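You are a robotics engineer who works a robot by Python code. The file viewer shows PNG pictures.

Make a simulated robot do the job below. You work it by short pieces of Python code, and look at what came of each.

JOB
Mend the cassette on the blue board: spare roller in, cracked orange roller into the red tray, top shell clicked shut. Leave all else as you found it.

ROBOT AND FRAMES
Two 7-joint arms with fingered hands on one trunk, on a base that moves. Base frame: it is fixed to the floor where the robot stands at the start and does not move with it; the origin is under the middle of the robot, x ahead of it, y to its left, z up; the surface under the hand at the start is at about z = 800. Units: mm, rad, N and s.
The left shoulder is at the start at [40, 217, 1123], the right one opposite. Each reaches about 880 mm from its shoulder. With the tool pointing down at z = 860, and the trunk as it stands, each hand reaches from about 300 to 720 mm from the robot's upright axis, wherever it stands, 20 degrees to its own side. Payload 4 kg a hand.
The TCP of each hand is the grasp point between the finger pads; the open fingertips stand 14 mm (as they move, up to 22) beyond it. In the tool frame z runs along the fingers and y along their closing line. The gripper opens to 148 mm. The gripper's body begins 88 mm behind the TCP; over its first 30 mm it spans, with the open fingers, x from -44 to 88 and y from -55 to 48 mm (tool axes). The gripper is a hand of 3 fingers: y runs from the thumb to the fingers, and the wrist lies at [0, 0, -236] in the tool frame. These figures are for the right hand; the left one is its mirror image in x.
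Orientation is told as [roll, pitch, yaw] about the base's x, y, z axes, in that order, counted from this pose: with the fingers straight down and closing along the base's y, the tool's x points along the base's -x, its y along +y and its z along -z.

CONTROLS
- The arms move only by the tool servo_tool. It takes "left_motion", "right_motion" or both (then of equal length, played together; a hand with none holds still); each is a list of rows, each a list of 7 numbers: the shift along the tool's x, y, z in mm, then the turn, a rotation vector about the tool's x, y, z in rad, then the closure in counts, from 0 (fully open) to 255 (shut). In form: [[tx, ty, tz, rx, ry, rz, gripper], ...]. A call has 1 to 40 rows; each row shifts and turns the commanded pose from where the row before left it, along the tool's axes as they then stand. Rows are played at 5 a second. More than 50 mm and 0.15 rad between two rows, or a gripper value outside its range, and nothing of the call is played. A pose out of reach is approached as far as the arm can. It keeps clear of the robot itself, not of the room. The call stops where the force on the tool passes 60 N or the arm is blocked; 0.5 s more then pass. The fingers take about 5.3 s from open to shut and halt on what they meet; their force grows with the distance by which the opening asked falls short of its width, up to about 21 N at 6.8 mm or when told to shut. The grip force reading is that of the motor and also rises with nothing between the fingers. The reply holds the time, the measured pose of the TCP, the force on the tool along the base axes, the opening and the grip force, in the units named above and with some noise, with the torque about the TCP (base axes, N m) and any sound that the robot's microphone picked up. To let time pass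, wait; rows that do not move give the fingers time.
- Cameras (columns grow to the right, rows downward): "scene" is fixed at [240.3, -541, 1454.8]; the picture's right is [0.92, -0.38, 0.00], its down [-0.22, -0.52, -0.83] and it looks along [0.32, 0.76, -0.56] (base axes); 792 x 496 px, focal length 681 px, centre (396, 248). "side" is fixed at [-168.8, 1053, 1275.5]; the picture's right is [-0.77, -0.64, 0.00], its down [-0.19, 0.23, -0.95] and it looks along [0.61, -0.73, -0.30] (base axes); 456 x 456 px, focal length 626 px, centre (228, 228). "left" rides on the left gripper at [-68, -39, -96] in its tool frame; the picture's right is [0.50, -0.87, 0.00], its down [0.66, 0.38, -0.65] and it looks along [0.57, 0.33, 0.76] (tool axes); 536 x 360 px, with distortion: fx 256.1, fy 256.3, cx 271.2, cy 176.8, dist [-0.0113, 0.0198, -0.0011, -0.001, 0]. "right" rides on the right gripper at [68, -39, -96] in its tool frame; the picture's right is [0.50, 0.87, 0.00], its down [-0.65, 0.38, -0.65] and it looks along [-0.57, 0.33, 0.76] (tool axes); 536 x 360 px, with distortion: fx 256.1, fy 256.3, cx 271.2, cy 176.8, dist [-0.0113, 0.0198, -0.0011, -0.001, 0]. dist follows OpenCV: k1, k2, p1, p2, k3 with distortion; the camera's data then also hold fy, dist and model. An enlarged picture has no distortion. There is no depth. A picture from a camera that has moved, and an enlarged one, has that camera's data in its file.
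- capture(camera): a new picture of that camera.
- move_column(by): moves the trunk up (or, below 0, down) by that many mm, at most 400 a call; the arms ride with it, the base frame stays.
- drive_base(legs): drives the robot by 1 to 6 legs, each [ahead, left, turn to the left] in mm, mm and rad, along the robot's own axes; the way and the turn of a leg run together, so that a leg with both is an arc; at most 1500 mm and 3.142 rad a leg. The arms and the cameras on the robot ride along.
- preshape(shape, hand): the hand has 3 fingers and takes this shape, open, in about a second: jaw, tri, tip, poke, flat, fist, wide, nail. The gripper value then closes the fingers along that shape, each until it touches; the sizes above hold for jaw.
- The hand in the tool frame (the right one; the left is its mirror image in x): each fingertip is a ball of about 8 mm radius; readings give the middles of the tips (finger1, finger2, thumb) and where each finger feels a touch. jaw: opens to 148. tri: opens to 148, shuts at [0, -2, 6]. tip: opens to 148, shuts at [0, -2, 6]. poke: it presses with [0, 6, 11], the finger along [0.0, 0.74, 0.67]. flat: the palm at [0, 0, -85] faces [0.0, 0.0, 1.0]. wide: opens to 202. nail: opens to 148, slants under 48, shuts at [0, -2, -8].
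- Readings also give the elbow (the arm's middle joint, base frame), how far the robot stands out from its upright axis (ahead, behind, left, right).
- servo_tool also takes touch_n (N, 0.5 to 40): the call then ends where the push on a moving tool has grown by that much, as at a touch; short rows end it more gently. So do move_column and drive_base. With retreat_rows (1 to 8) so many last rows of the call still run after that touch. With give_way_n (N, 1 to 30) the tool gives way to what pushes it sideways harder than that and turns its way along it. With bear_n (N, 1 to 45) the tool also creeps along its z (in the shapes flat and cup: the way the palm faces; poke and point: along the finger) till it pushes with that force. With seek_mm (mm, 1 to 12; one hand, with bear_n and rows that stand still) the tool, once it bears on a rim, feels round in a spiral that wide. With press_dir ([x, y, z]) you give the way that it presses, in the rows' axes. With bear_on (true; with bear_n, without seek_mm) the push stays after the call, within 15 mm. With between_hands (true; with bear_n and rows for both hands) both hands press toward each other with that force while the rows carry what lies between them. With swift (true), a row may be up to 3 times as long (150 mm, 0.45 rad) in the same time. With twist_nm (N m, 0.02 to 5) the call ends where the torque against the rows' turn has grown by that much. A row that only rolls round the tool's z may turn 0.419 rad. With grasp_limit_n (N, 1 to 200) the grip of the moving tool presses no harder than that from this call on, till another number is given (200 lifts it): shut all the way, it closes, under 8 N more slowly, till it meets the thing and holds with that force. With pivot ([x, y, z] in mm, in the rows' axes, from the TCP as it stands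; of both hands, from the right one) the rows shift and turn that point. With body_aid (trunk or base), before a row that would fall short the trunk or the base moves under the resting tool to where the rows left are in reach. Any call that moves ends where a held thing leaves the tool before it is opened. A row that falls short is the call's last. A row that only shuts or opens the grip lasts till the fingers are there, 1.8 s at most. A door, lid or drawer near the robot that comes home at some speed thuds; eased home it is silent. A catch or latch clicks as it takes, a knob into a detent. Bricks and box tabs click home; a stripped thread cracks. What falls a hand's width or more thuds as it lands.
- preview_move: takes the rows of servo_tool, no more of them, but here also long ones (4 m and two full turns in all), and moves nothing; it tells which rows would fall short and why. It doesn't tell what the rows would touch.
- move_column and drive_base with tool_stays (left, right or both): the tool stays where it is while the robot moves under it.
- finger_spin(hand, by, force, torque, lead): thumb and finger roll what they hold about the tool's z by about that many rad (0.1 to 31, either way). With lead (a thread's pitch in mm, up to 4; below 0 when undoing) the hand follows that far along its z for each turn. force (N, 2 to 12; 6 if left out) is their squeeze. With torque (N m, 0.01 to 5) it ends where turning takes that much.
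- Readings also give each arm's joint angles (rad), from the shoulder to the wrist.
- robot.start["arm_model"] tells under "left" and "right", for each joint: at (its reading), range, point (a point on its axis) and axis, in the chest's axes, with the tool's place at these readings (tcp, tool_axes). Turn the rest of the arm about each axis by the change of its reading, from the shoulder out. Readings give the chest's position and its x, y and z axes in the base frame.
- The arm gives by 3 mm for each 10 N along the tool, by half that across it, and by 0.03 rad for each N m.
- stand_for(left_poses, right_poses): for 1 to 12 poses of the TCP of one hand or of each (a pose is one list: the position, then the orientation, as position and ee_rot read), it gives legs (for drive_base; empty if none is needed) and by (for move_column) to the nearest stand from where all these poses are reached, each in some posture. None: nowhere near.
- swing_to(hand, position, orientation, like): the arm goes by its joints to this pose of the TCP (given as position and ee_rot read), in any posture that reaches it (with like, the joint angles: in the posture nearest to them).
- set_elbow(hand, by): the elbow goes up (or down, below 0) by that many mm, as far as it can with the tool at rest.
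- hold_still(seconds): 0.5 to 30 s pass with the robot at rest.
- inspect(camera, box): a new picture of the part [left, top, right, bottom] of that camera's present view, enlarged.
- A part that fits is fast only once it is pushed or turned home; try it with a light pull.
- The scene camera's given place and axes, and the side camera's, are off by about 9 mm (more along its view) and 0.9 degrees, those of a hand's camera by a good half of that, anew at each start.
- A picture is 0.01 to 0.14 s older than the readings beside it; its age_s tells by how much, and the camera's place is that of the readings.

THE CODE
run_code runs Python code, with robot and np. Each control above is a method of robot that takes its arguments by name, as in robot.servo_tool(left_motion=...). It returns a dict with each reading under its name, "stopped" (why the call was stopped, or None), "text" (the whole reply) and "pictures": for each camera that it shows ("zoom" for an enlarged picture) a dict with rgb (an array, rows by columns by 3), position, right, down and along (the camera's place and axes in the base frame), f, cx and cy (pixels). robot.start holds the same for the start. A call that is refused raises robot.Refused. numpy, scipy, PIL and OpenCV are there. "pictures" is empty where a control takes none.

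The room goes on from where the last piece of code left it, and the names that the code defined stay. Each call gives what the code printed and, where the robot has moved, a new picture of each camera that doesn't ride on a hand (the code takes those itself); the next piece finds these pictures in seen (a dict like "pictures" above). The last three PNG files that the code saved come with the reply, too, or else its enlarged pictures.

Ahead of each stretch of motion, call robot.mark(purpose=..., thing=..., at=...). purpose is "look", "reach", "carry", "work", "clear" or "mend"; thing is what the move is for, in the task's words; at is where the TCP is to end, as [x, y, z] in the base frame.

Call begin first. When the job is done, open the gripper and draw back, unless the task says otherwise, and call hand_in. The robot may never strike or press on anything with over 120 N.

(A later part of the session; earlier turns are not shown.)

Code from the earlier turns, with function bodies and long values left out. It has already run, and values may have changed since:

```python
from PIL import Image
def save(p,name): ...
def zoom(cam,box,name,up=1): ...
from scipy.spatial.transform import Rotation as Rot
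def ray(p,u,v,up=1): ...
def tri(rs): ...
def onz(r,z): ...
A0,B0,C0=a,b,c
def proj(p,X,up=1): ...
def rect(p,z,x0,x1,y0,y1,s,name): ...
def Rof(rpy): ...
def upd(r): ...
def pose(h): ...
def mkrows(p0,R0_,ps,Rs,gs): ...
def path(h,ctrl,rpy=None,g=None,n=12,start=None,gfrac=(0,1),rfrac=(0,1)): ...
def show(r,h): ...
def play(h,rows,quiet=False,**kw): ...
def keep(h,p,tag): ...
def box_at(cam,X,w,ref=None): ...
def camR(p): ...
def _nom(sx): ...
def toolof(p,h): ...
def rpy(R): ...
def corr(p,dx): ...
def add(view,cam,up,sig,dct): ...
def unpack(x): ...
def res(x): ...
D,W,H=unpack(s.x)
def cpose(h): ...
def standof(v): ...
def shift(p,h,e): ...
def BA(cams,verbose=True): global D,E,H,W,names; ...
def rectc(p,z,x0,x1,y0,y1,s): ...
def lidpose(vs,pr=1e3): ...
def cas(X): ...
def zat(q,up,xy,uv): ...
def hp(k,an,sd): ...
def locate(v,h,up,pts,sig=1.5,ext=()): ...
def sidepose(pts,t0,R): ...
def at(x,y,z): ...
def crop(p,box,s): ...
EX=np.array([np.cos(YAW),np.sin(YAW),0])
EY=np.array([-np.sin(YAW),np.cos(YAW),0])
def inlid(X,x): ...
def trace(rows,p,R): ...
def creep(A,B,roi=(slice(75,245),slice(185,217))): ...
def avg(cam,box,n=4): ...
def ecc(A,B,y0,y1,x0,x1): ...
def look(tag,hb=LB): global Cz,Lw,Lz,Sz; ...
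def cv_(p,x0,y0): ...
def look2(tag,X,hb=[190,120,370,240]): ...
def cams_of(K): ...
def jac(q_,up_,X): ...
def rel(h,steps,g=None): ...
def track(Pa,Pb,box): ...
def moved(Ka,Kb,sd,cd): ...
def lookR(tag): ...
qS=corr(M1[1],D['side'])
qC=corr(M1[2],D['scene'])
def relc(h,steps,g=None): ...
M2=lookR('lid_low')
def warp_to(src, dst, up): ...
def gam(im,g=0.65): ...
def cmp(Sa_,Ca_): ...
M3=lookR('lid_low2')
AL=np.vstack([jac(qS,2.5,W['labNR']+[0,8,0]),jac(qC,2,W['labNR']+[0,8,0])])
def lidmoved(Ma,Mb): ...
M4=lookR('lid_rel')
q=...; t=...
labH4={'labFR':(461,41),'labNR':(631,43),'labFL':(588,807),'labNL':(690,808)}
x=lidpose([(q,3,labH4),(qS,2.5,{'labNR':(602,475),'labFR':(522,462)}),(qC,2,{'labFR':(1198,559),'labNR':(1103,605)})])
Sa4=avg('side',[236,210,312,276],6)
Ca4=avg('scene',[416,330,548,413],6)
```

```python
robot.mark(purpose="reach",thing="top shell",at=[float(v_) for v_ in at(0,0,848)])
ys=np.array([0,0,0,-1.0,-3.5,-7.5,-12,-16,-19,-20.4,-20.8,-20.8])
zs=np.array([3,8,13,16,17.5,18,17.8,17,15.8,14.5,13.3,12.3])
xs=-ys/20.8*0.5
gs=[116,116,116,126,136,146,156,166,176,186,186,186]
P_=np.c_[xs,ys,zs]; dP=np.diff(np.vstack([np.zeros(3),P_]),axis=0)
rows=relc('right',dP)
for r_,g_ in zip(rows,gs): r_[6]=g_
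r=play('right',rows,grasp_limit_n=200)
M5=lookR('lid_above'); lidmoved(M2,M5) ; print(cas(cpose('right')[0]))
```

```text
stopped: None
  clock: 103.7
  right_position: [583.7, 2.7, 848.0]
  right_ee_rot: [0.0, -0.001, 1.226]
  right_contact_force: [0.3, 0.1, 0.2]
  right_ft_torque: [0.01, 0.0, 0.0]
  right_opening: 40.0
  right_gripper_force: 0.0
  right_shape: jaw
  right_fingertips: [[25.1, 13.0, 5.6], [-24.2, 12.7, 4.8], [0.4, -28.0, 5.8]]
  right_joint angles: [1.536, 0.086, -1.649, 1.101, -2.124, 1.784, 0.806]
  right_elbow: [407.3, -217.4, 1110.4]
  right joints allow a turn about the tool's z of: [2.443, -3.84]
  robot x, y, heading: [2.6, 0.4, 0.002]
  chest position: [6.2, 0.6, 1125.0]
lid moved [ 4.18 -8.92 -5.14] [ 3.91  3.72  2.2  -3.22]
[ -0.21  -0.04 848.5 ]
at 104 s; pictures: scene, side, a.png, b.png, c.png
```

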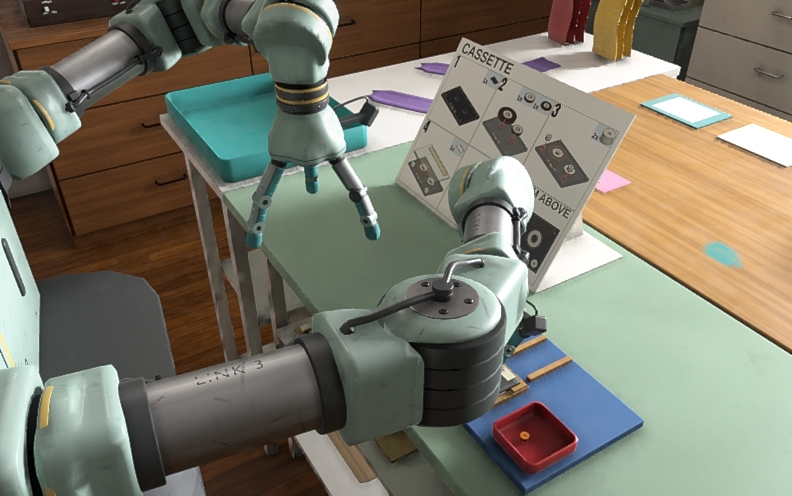

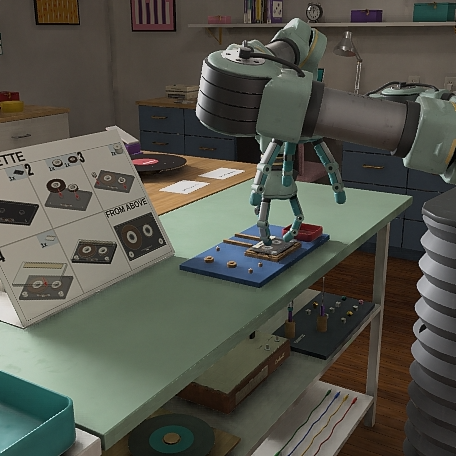

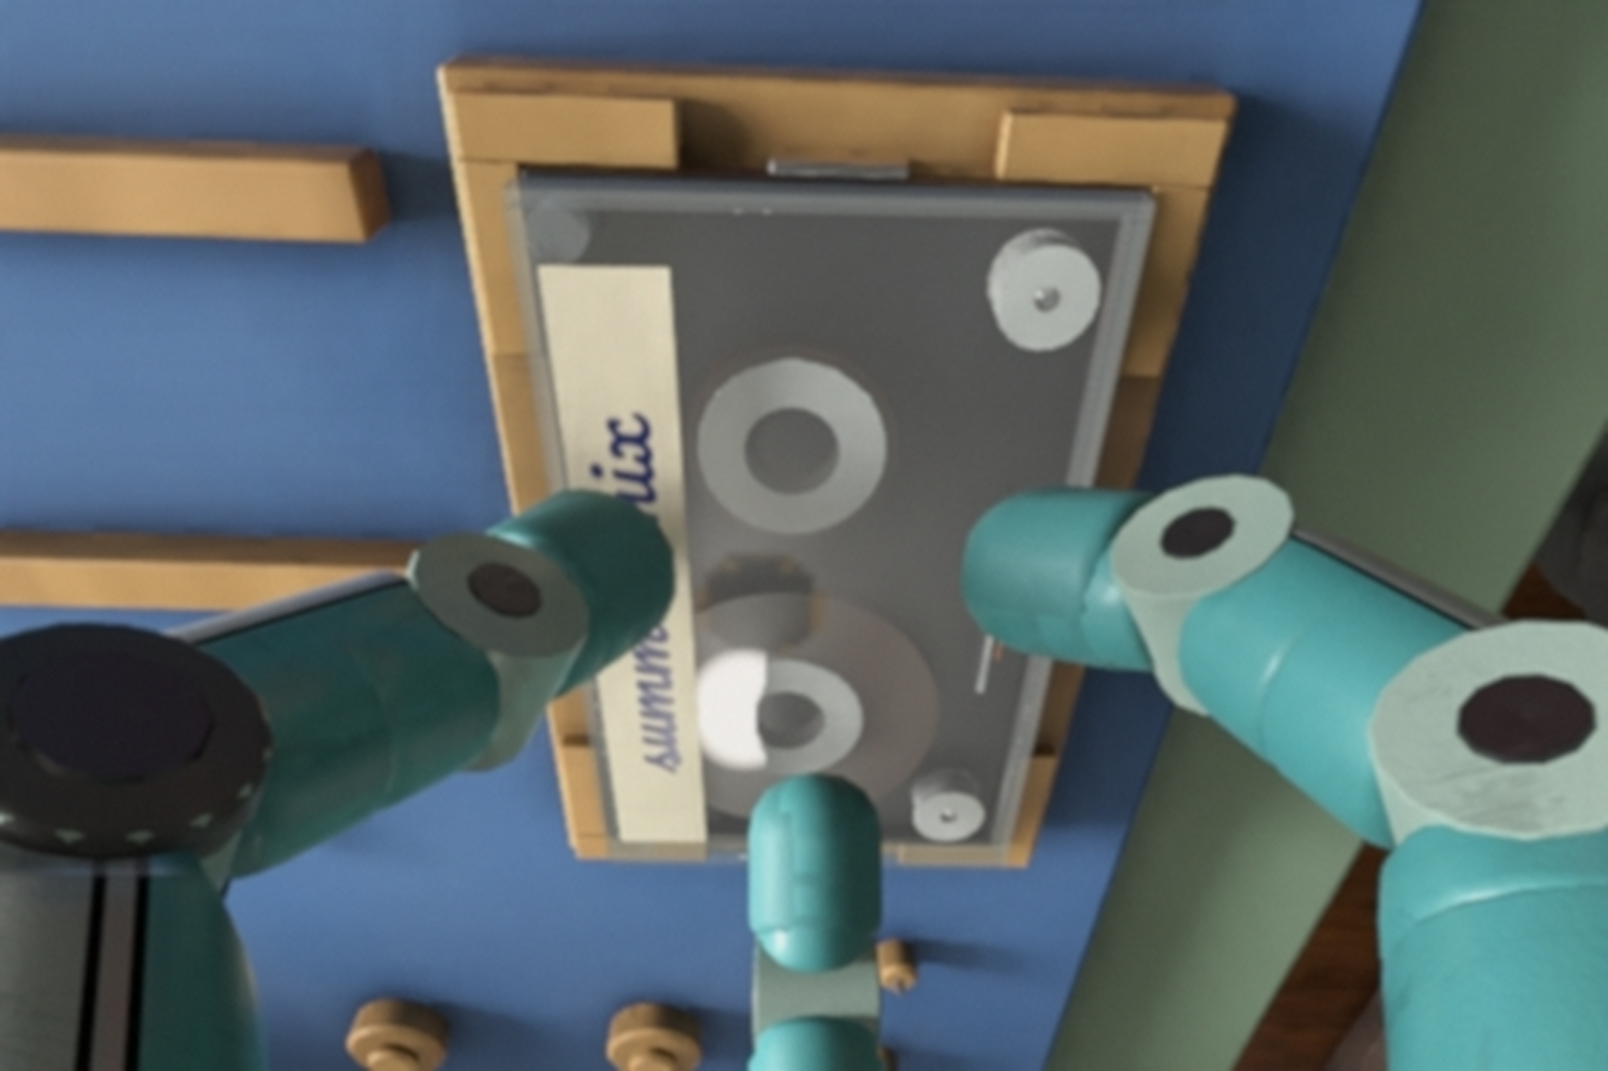

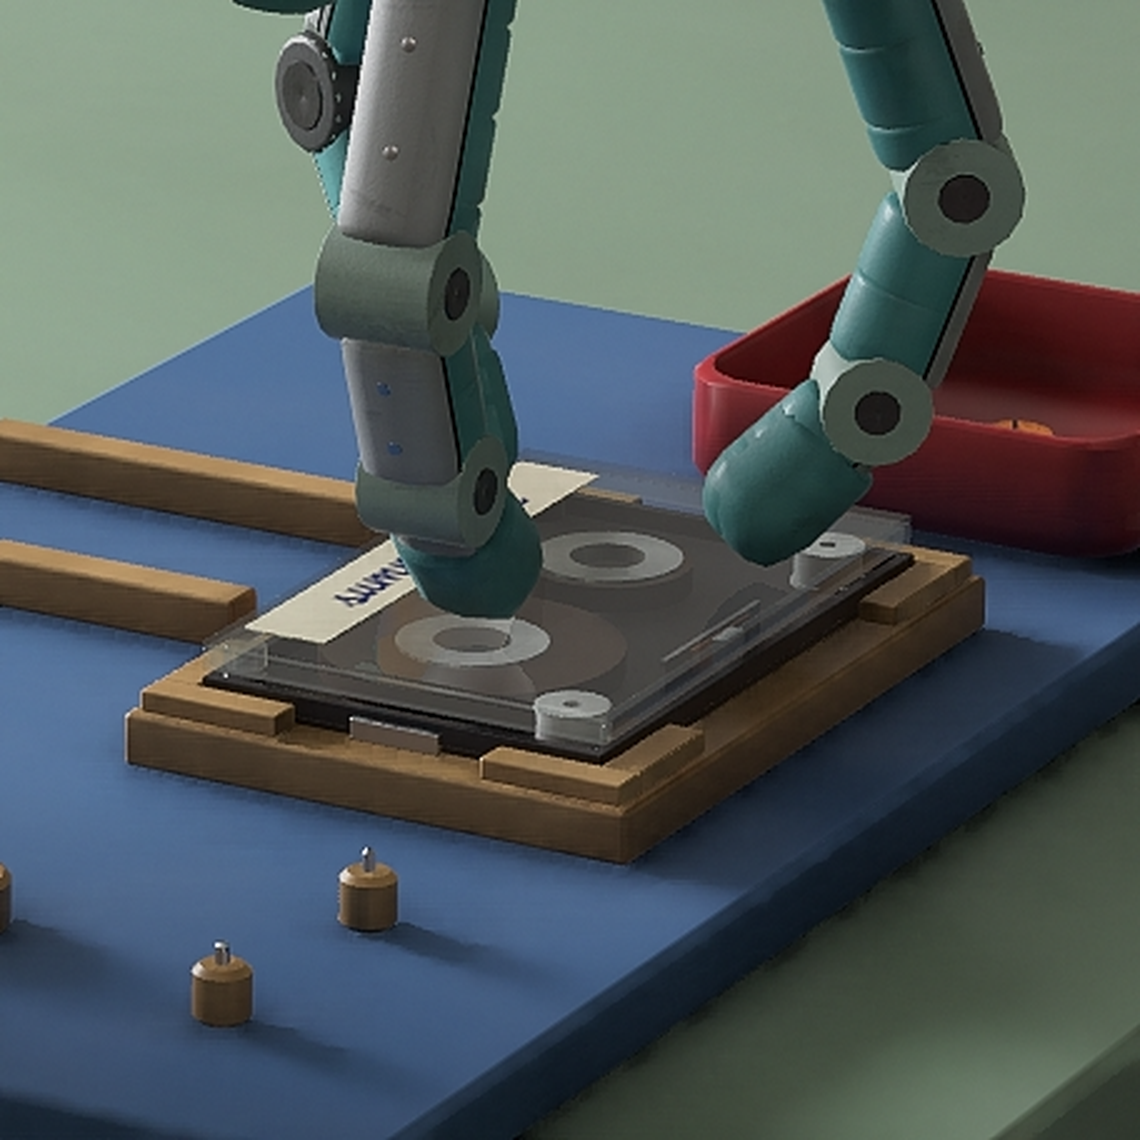

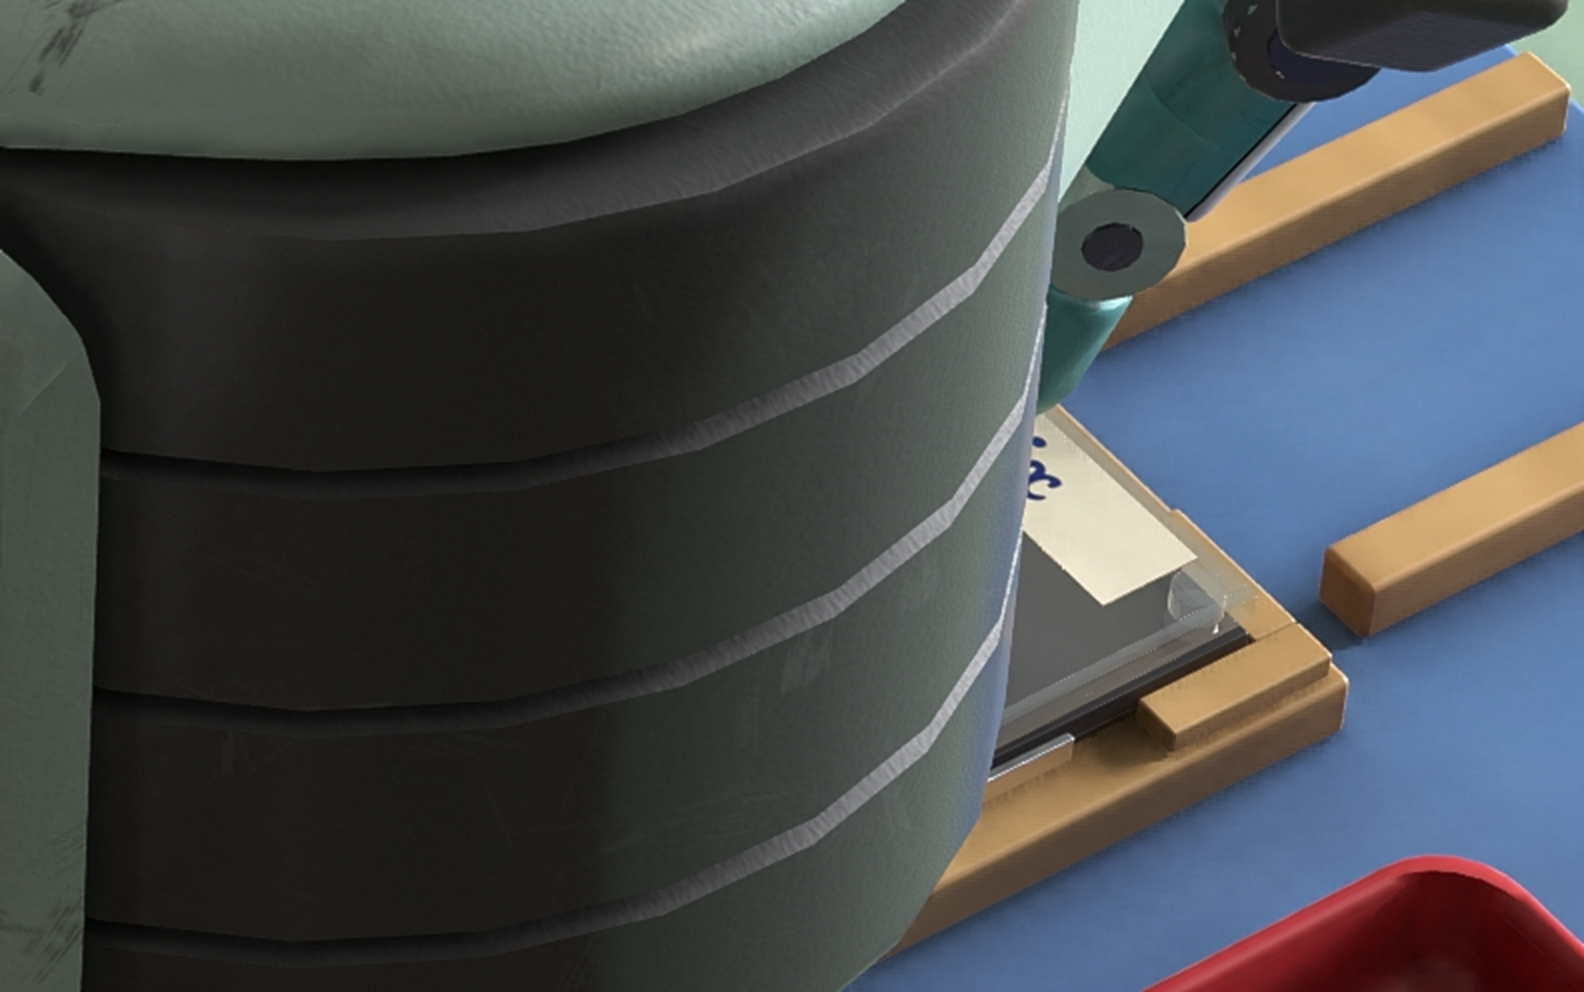

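```python
robot.mark(purpose="work",thing="top shell",at=[float(v_) for v_ in at(0,0,844.5)])
rows=relc('right',[(0,0,-1.0)]*11+[(0,0,0)]*2)
r=play('right',rows,touch_n=18)
M6=lookR('lid_press'); print(cas(cpose('right')[0]))
```

```text
stopped: None
  clock: 106.6
  right_position: [583.3, 2.9, 844.8]
  right_ee_rot: [-0.002, -0.003, 1.226]
  right_contact_force: [-0.5, -0.2, 15.3]
  right_mean force: [-0.63, -0.2, 14.55]
  right_ft_torque: [-0.01, 0.04, 0.0]
  right_opening: 39.5
  right_gripper_force: 0.1
  right_shape: jaw
  right_fingertips: [[23.3, 13.8, 5.5], [-24.5, 13.7, 6.0], [0.4, -28.0, 5.8]]
  right_touch: [[22.9, 13.7, 14.4], [-23.5, 12.5, 15.0], [0.3, -30.3, 15.9]]
  right_joint angles: [1.525, 0.08, -1.651, 1.087, -2.126, 1.773, 0.803]
  right_elbow: [406.7, -214.8, 1106.4]
  right joints allow a turn about the tool's z of: [2.443, -3.84]
  robot x, y, heading: [2.6, 0.4, 0.002]
  chest position: [5.3, 1.9, 1126.8]
  heard: snap
[ -0.38   1.67 843.55]
at 107 s; pictures: scene, side, a.png, b.png, c.png
```

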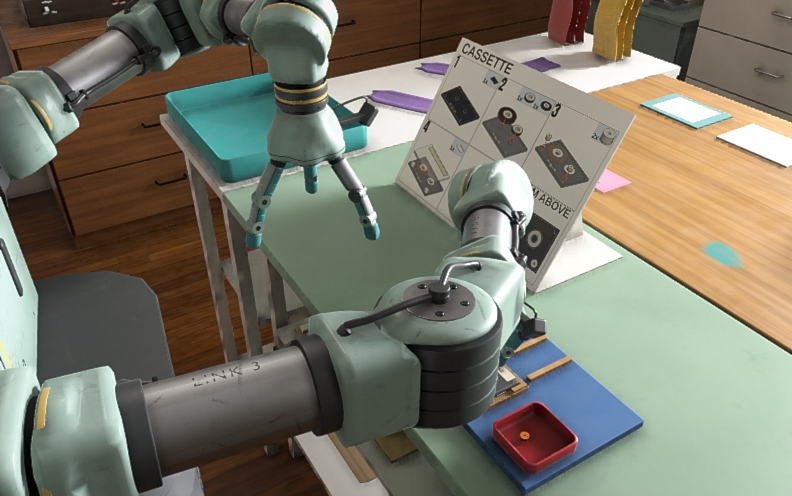

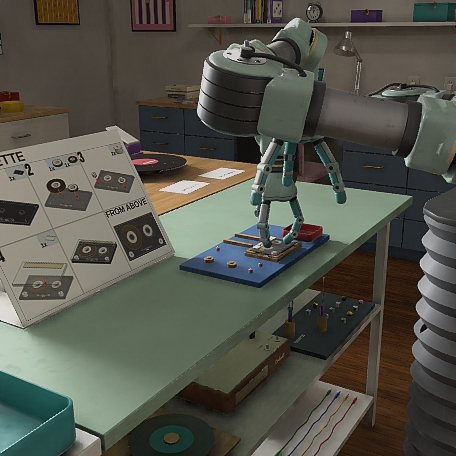

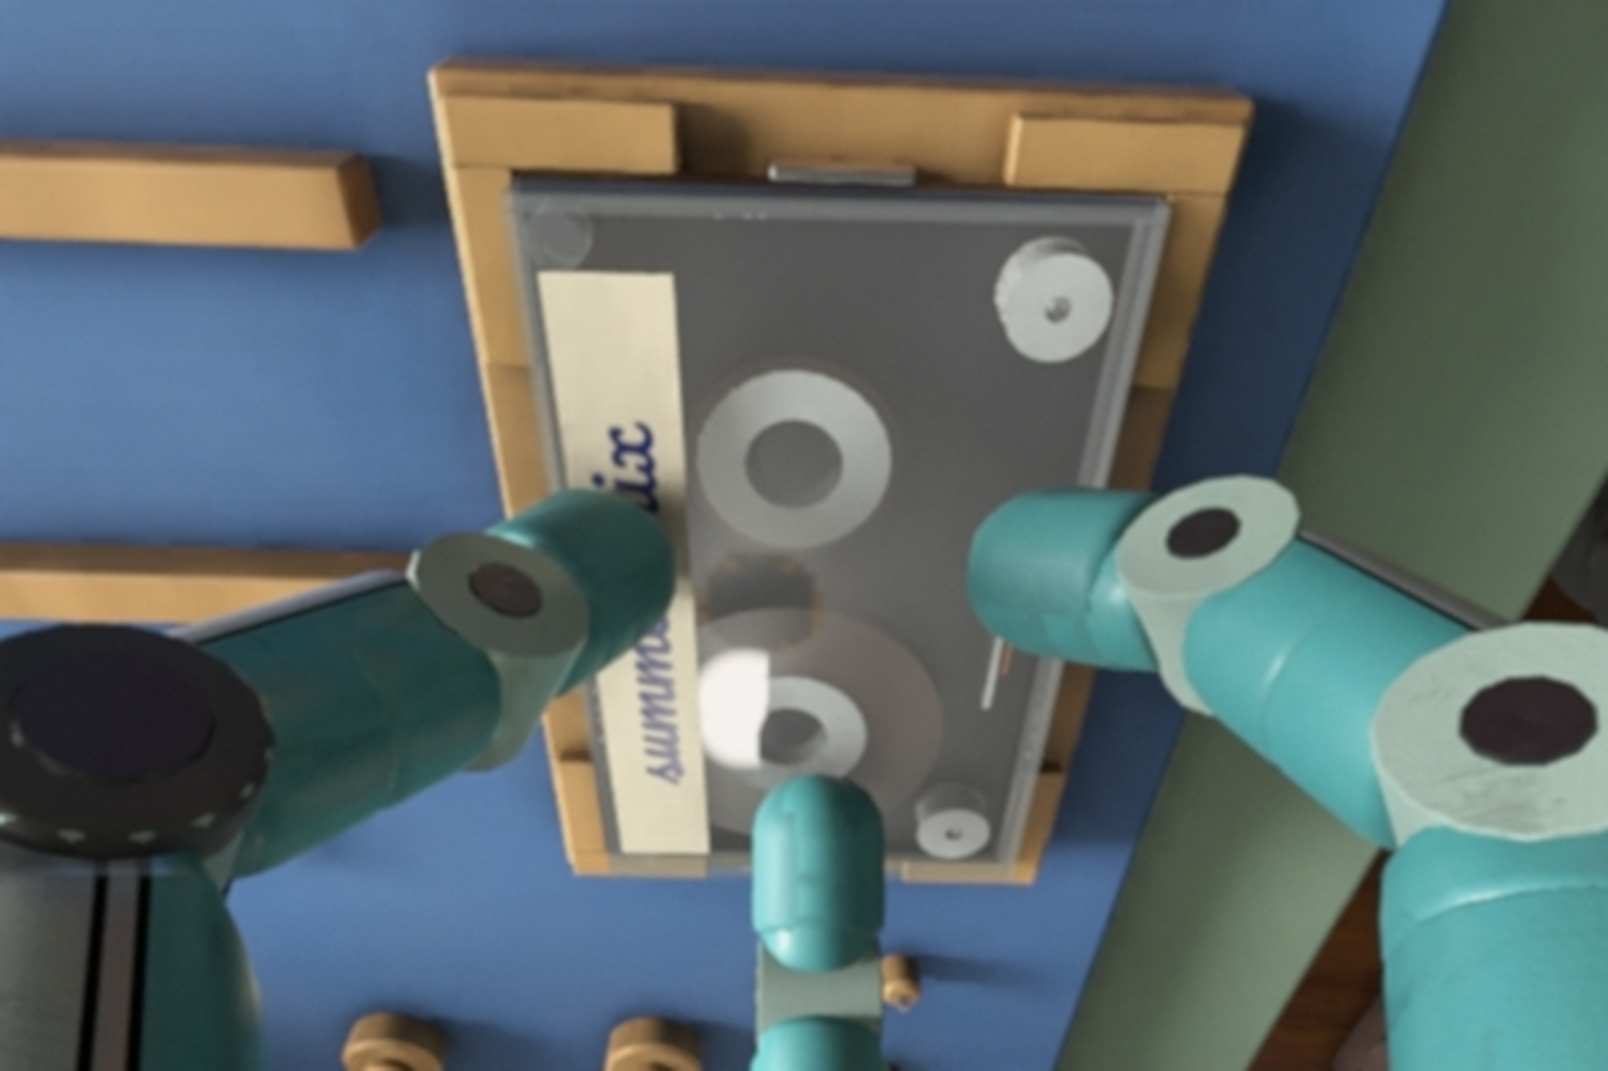

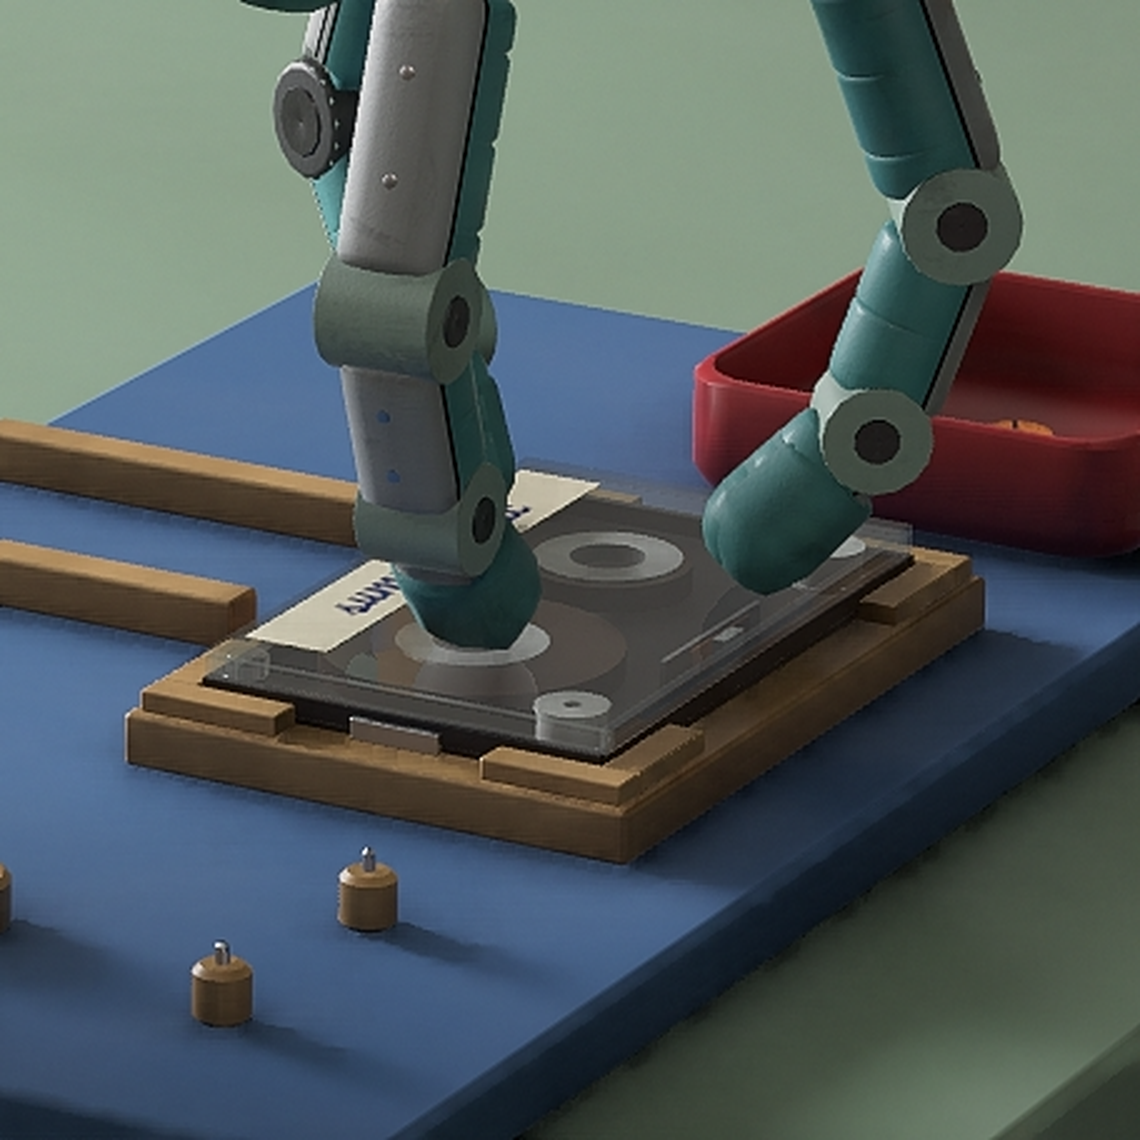

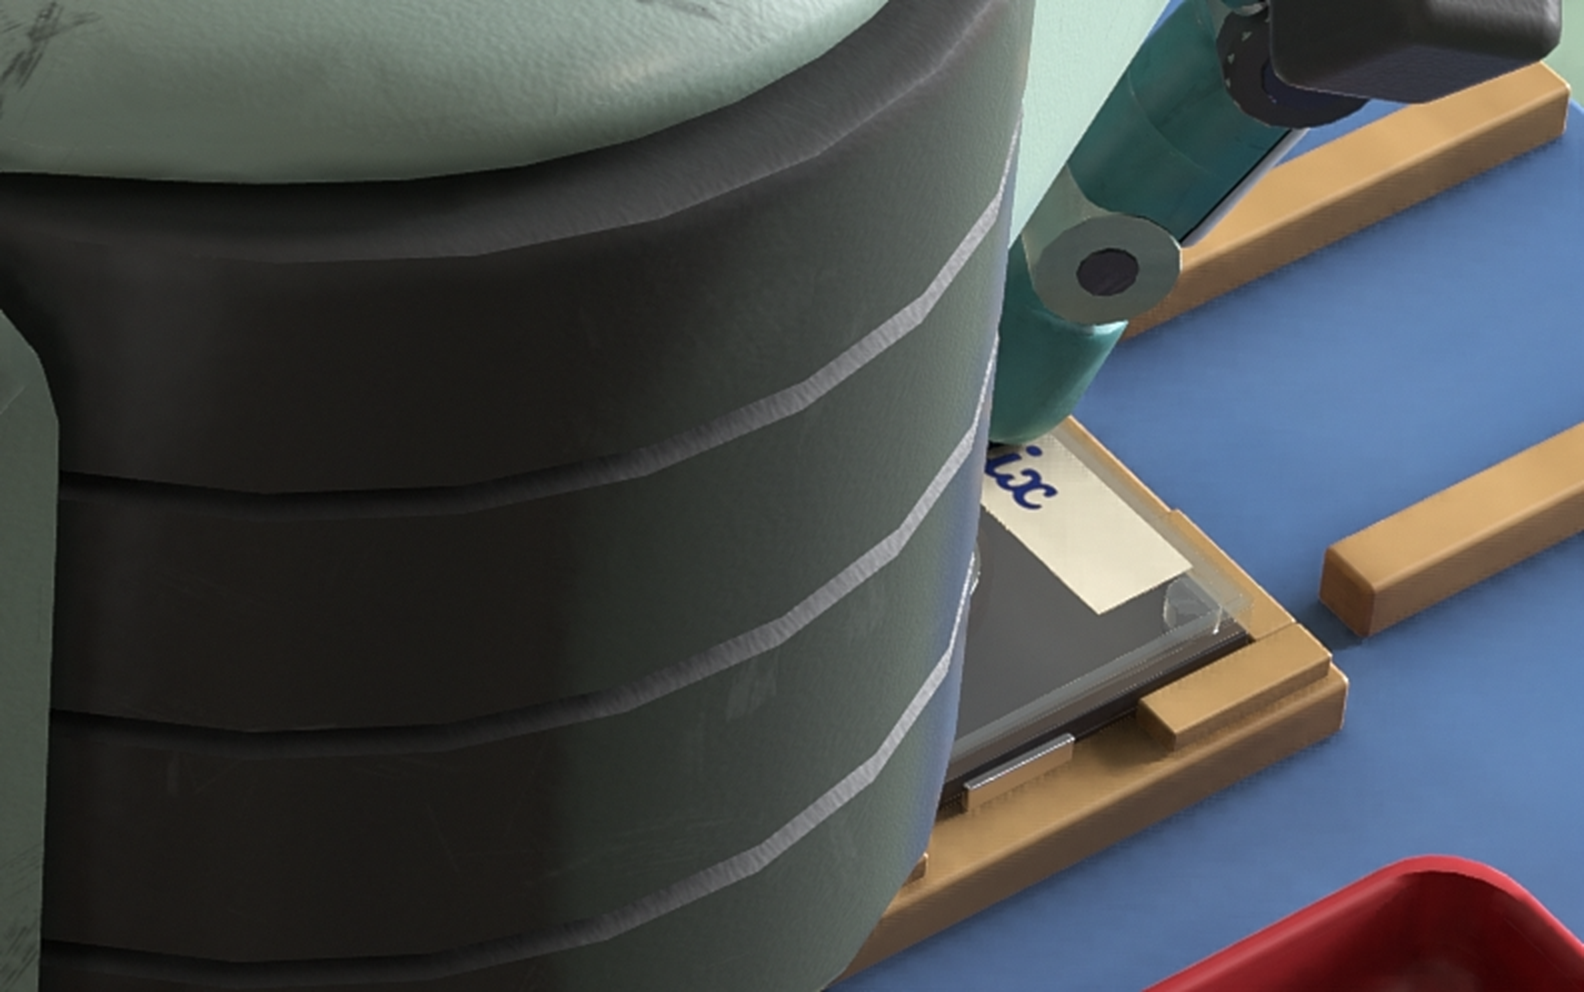

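```python
robot.mark(purpose="clear",thing="top shell",at=[float(v_) for v_ in at(0,0,852)])
r=play('right',relc('right',[(0,0,2),(0,0,3),(0,0,3.5),(0,0,3.5),(0,0,2.5)]))
V7_=keep('right',zoom('right',[70,0,470,268],'c.png',3),'closed'); print(cas(cpose('right')[0]))
Sa7=avg('side',[236,210,312,276],6); Ca7=avg('scene',[416,330,548,413],6)
i0,i1=warp_to(A0,Sa7,5),warp_to(Sa7,Sa7,5)
Image.fromarray(gam(np.vstack([i0[880:1600,300:1900],i1[880:1600,300:1900]]))).save('a.png')
Image.fromarray(gam(warp_to(Ca7,Ca7,4)[850:1700,1800:2700])).save('b.png')
A0w=dict(Sa7); A0w['rgb']=warp_to(A0,Sa7,1)
for nm,bx in (('label L',(235,590,380,655)),('label R',(535,462,612,500)),('nest',(470,740,720,860))):
    print(nm,track(A0w,Sa7,np.array(bx)/2.5)*2.5/6.9,'mm')
```

```text
stopped: None
  clock: 108.0
  right_position: [581.6, 2.4, 851.6]
  right_ee_rot: [0.0, -0.001, 1.226]
  right_contact_force: [0.6, -0.6, -0.2]
  right_ft_torque: [-0.01, -0.03, 0.01]
  right_opening: 40.1
  right_gripper_force: 0.1
  right_shape: jaw
  right_fingertips: [[25.0, 14.3, 5.5], [-24.5, 13.7, 6.0], [0.4, -28.0, 5.8]]
  right_joint angles: [1.543, 0.086, -1.651, 1.103, -2.119, 1.787, 0.806]
  right_elbow: [405.9, -215.8, 1114.7]
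  right joints allow a turn about the tool's z of: [2.443, -3.84]
  robot x, y, heading: [2.6, 0.4, 0.002]
  chest position: [4.4, 2.1, 1126.4]
[ -0.31   0.22 852.17]
label L [0.31 0.12] mm
label R [-0.62  0.01] mm
nest [0.01 0.02] mm
at 108 s; pictures: scene, side, c.png, a.png, b.png
```

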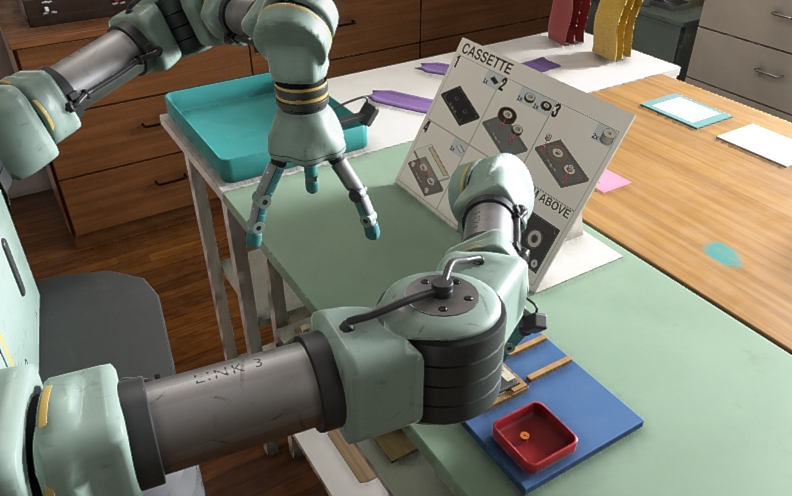

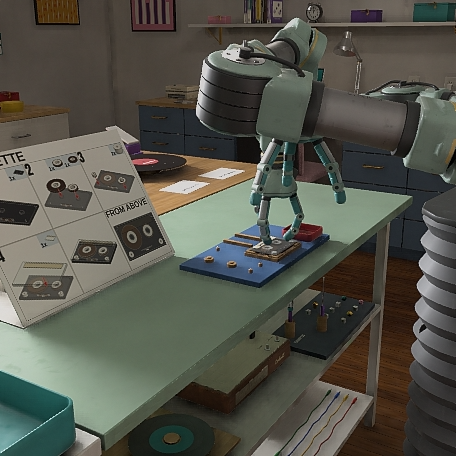

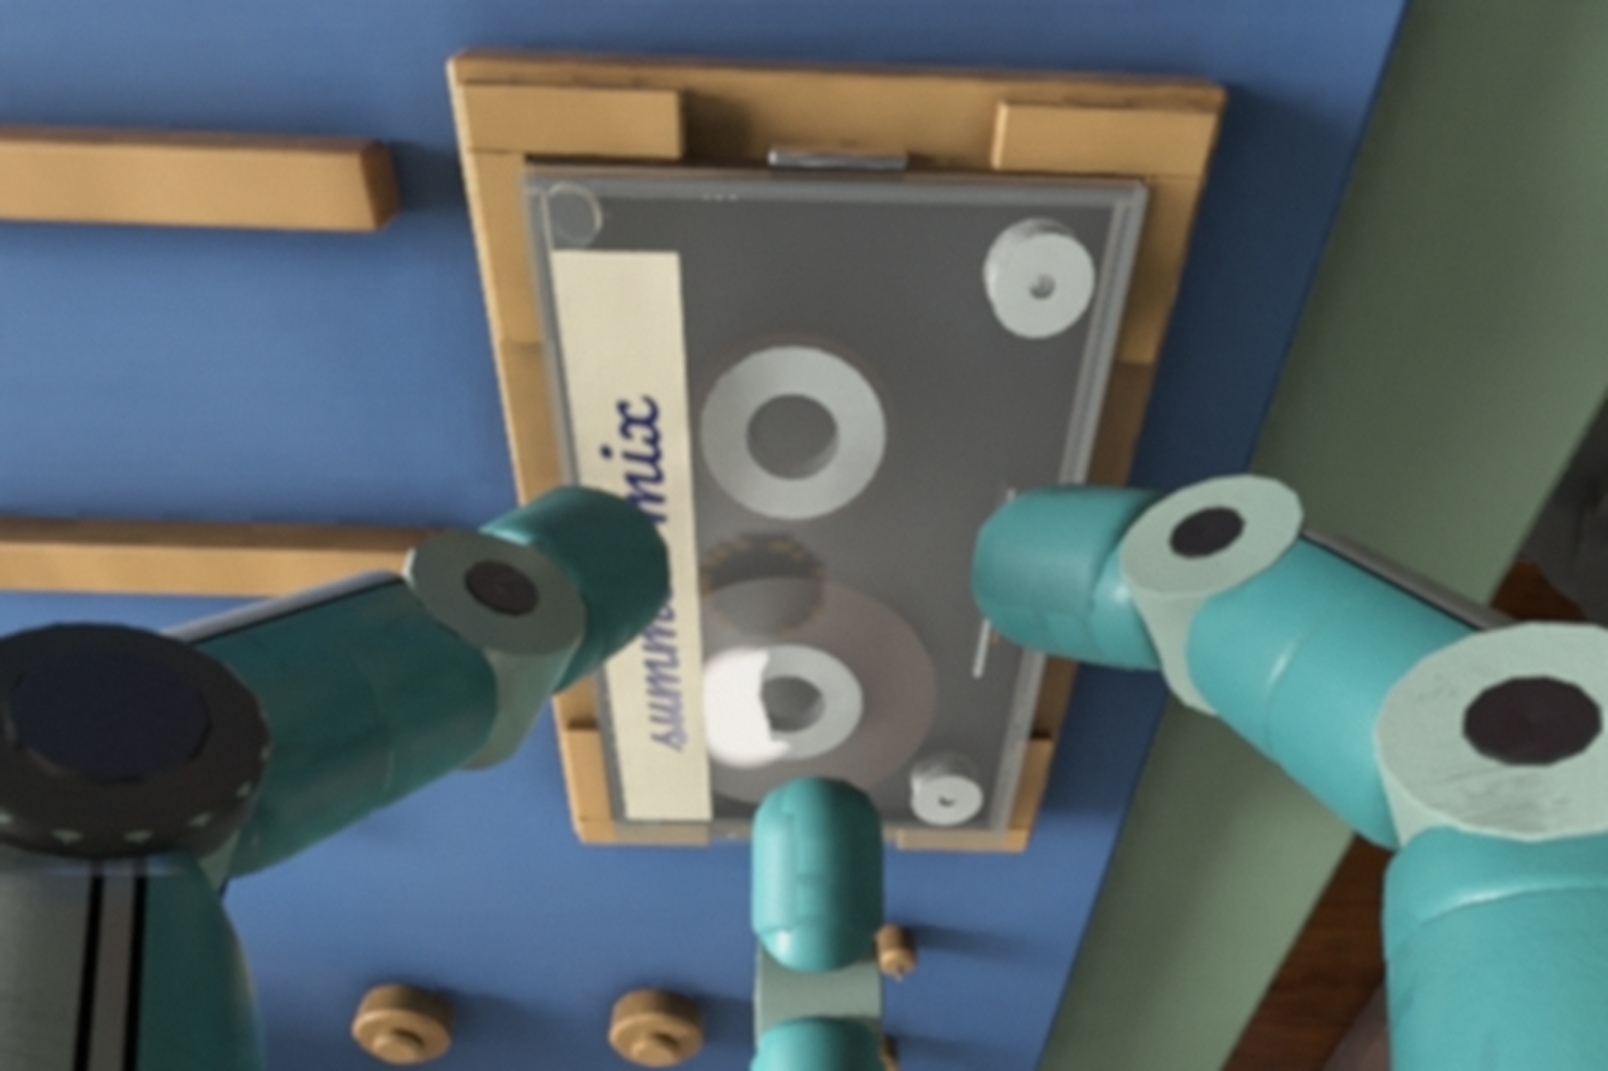

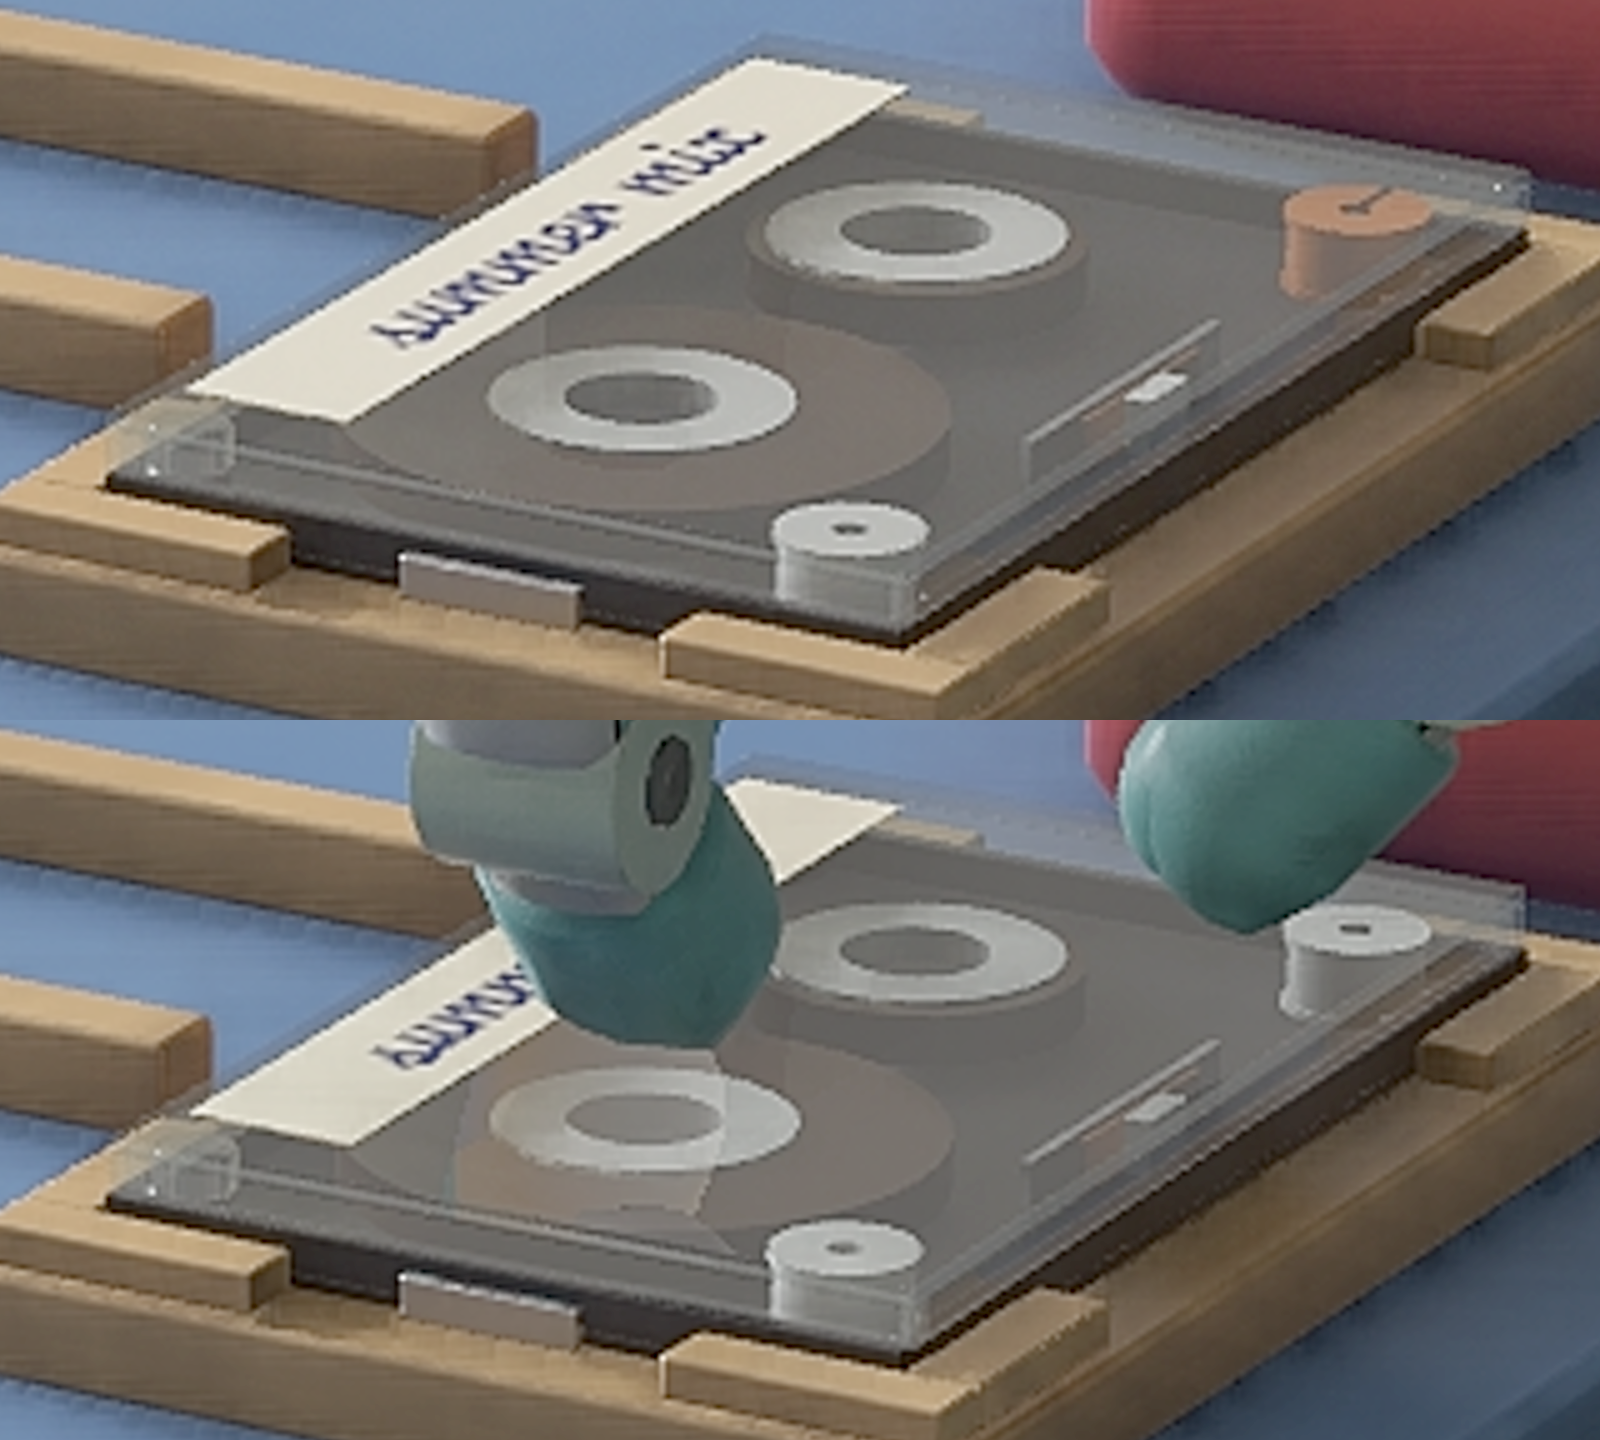

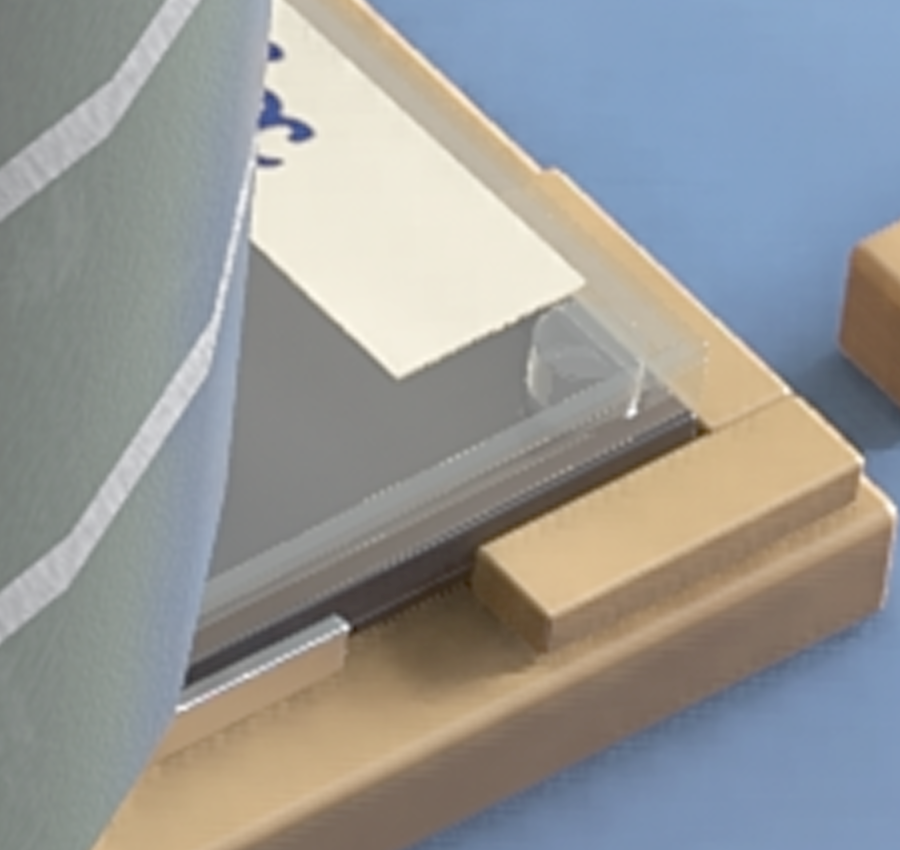

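```python
q,t,R=locate(V7_,'right',3,{'hubS2':(793,438),'hubL2':(790,704),'white2':(947,799),'orange':(1042,286),'sh2':(976,674),'n6':(897,847),'cFL':(583,841),'n3':(680,92),'n2':(1006,103),'cNR':(1216,112)})
tg=at(0.15,12.9,836.6)
robot.mark(purpose="reach",thing="top shell",at=[float(v_) for v_ in tg])
R_a=pose('right')[1]; R_b=Rof([0,-0.001,1.207]); rv=Rot.from_matrix(R_a.T@R_b).as_rotvec()
fx=np.array([0.05,0.2,0.4,0.62,0.82,0.95,1,1,1,1,1,1,1]); fz=np.array([0,0,0,0.02,0.06,0.12,0.2,0.33,0.52,0.73,0.9,0.98,1])
gs=[176,166,156,146,136,126]+[116]*7
rows=mkrows(t,R_a,[t+(tg-t)*[a_,a_,b_] for a_,b_ in zip(fx,fz)],[R_a@Rot.from_rotvec(rv*a_).as_matrix() for a_ in fx],gs)
r=play('right',rows,touch_n=3,grasp_limit_n=3)
M8=lookR('check_pre'); print(cas(cpose('right')[0]))
```

```text
locate [ 0.29  0.12  0.27 -1.79  1.51 -0.03] rms 1.43 tcp [583.08   3.1  852.44] [ -0.     0.29 852.44] [  -1.67    2.7  1228.72]
stopped: None
  clock: 110.8
  right_position: [580.8, 16.1, 835.5]
  right_ee_rot: [0.0, 0.003, 1.208]
  right_contact_force: [-0.6, -0.6, -0.3]
  right_ft_torque: [0.03, 0.01, 0.0]
  right_opening: 80.1
  right_gripper_force: 0.1
  right_shape: jaw
  right_fingertips: [[41.2, 24.6, 6.1], [-41.2, 24.4, 5.9], [0.0, -48.3, 6.4]]
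  right_joint angles: [1.515, 0.049, -1.656, 1.066, -2.129, 1.768, 0.833]
  right_elbow: [407.4, -205.6, 1104.1]
  right joints allow a turn about the tool's z of: [2.443, -3.84]
  robot x, y, heading: [2.6, 0.4, 0.002]
  chest position: [4.5, 2.1, 1126.4]
[ -0.66  12.56 836.54]
at 111 s; pictures: scene, side, a.png, b.png, c.png
```

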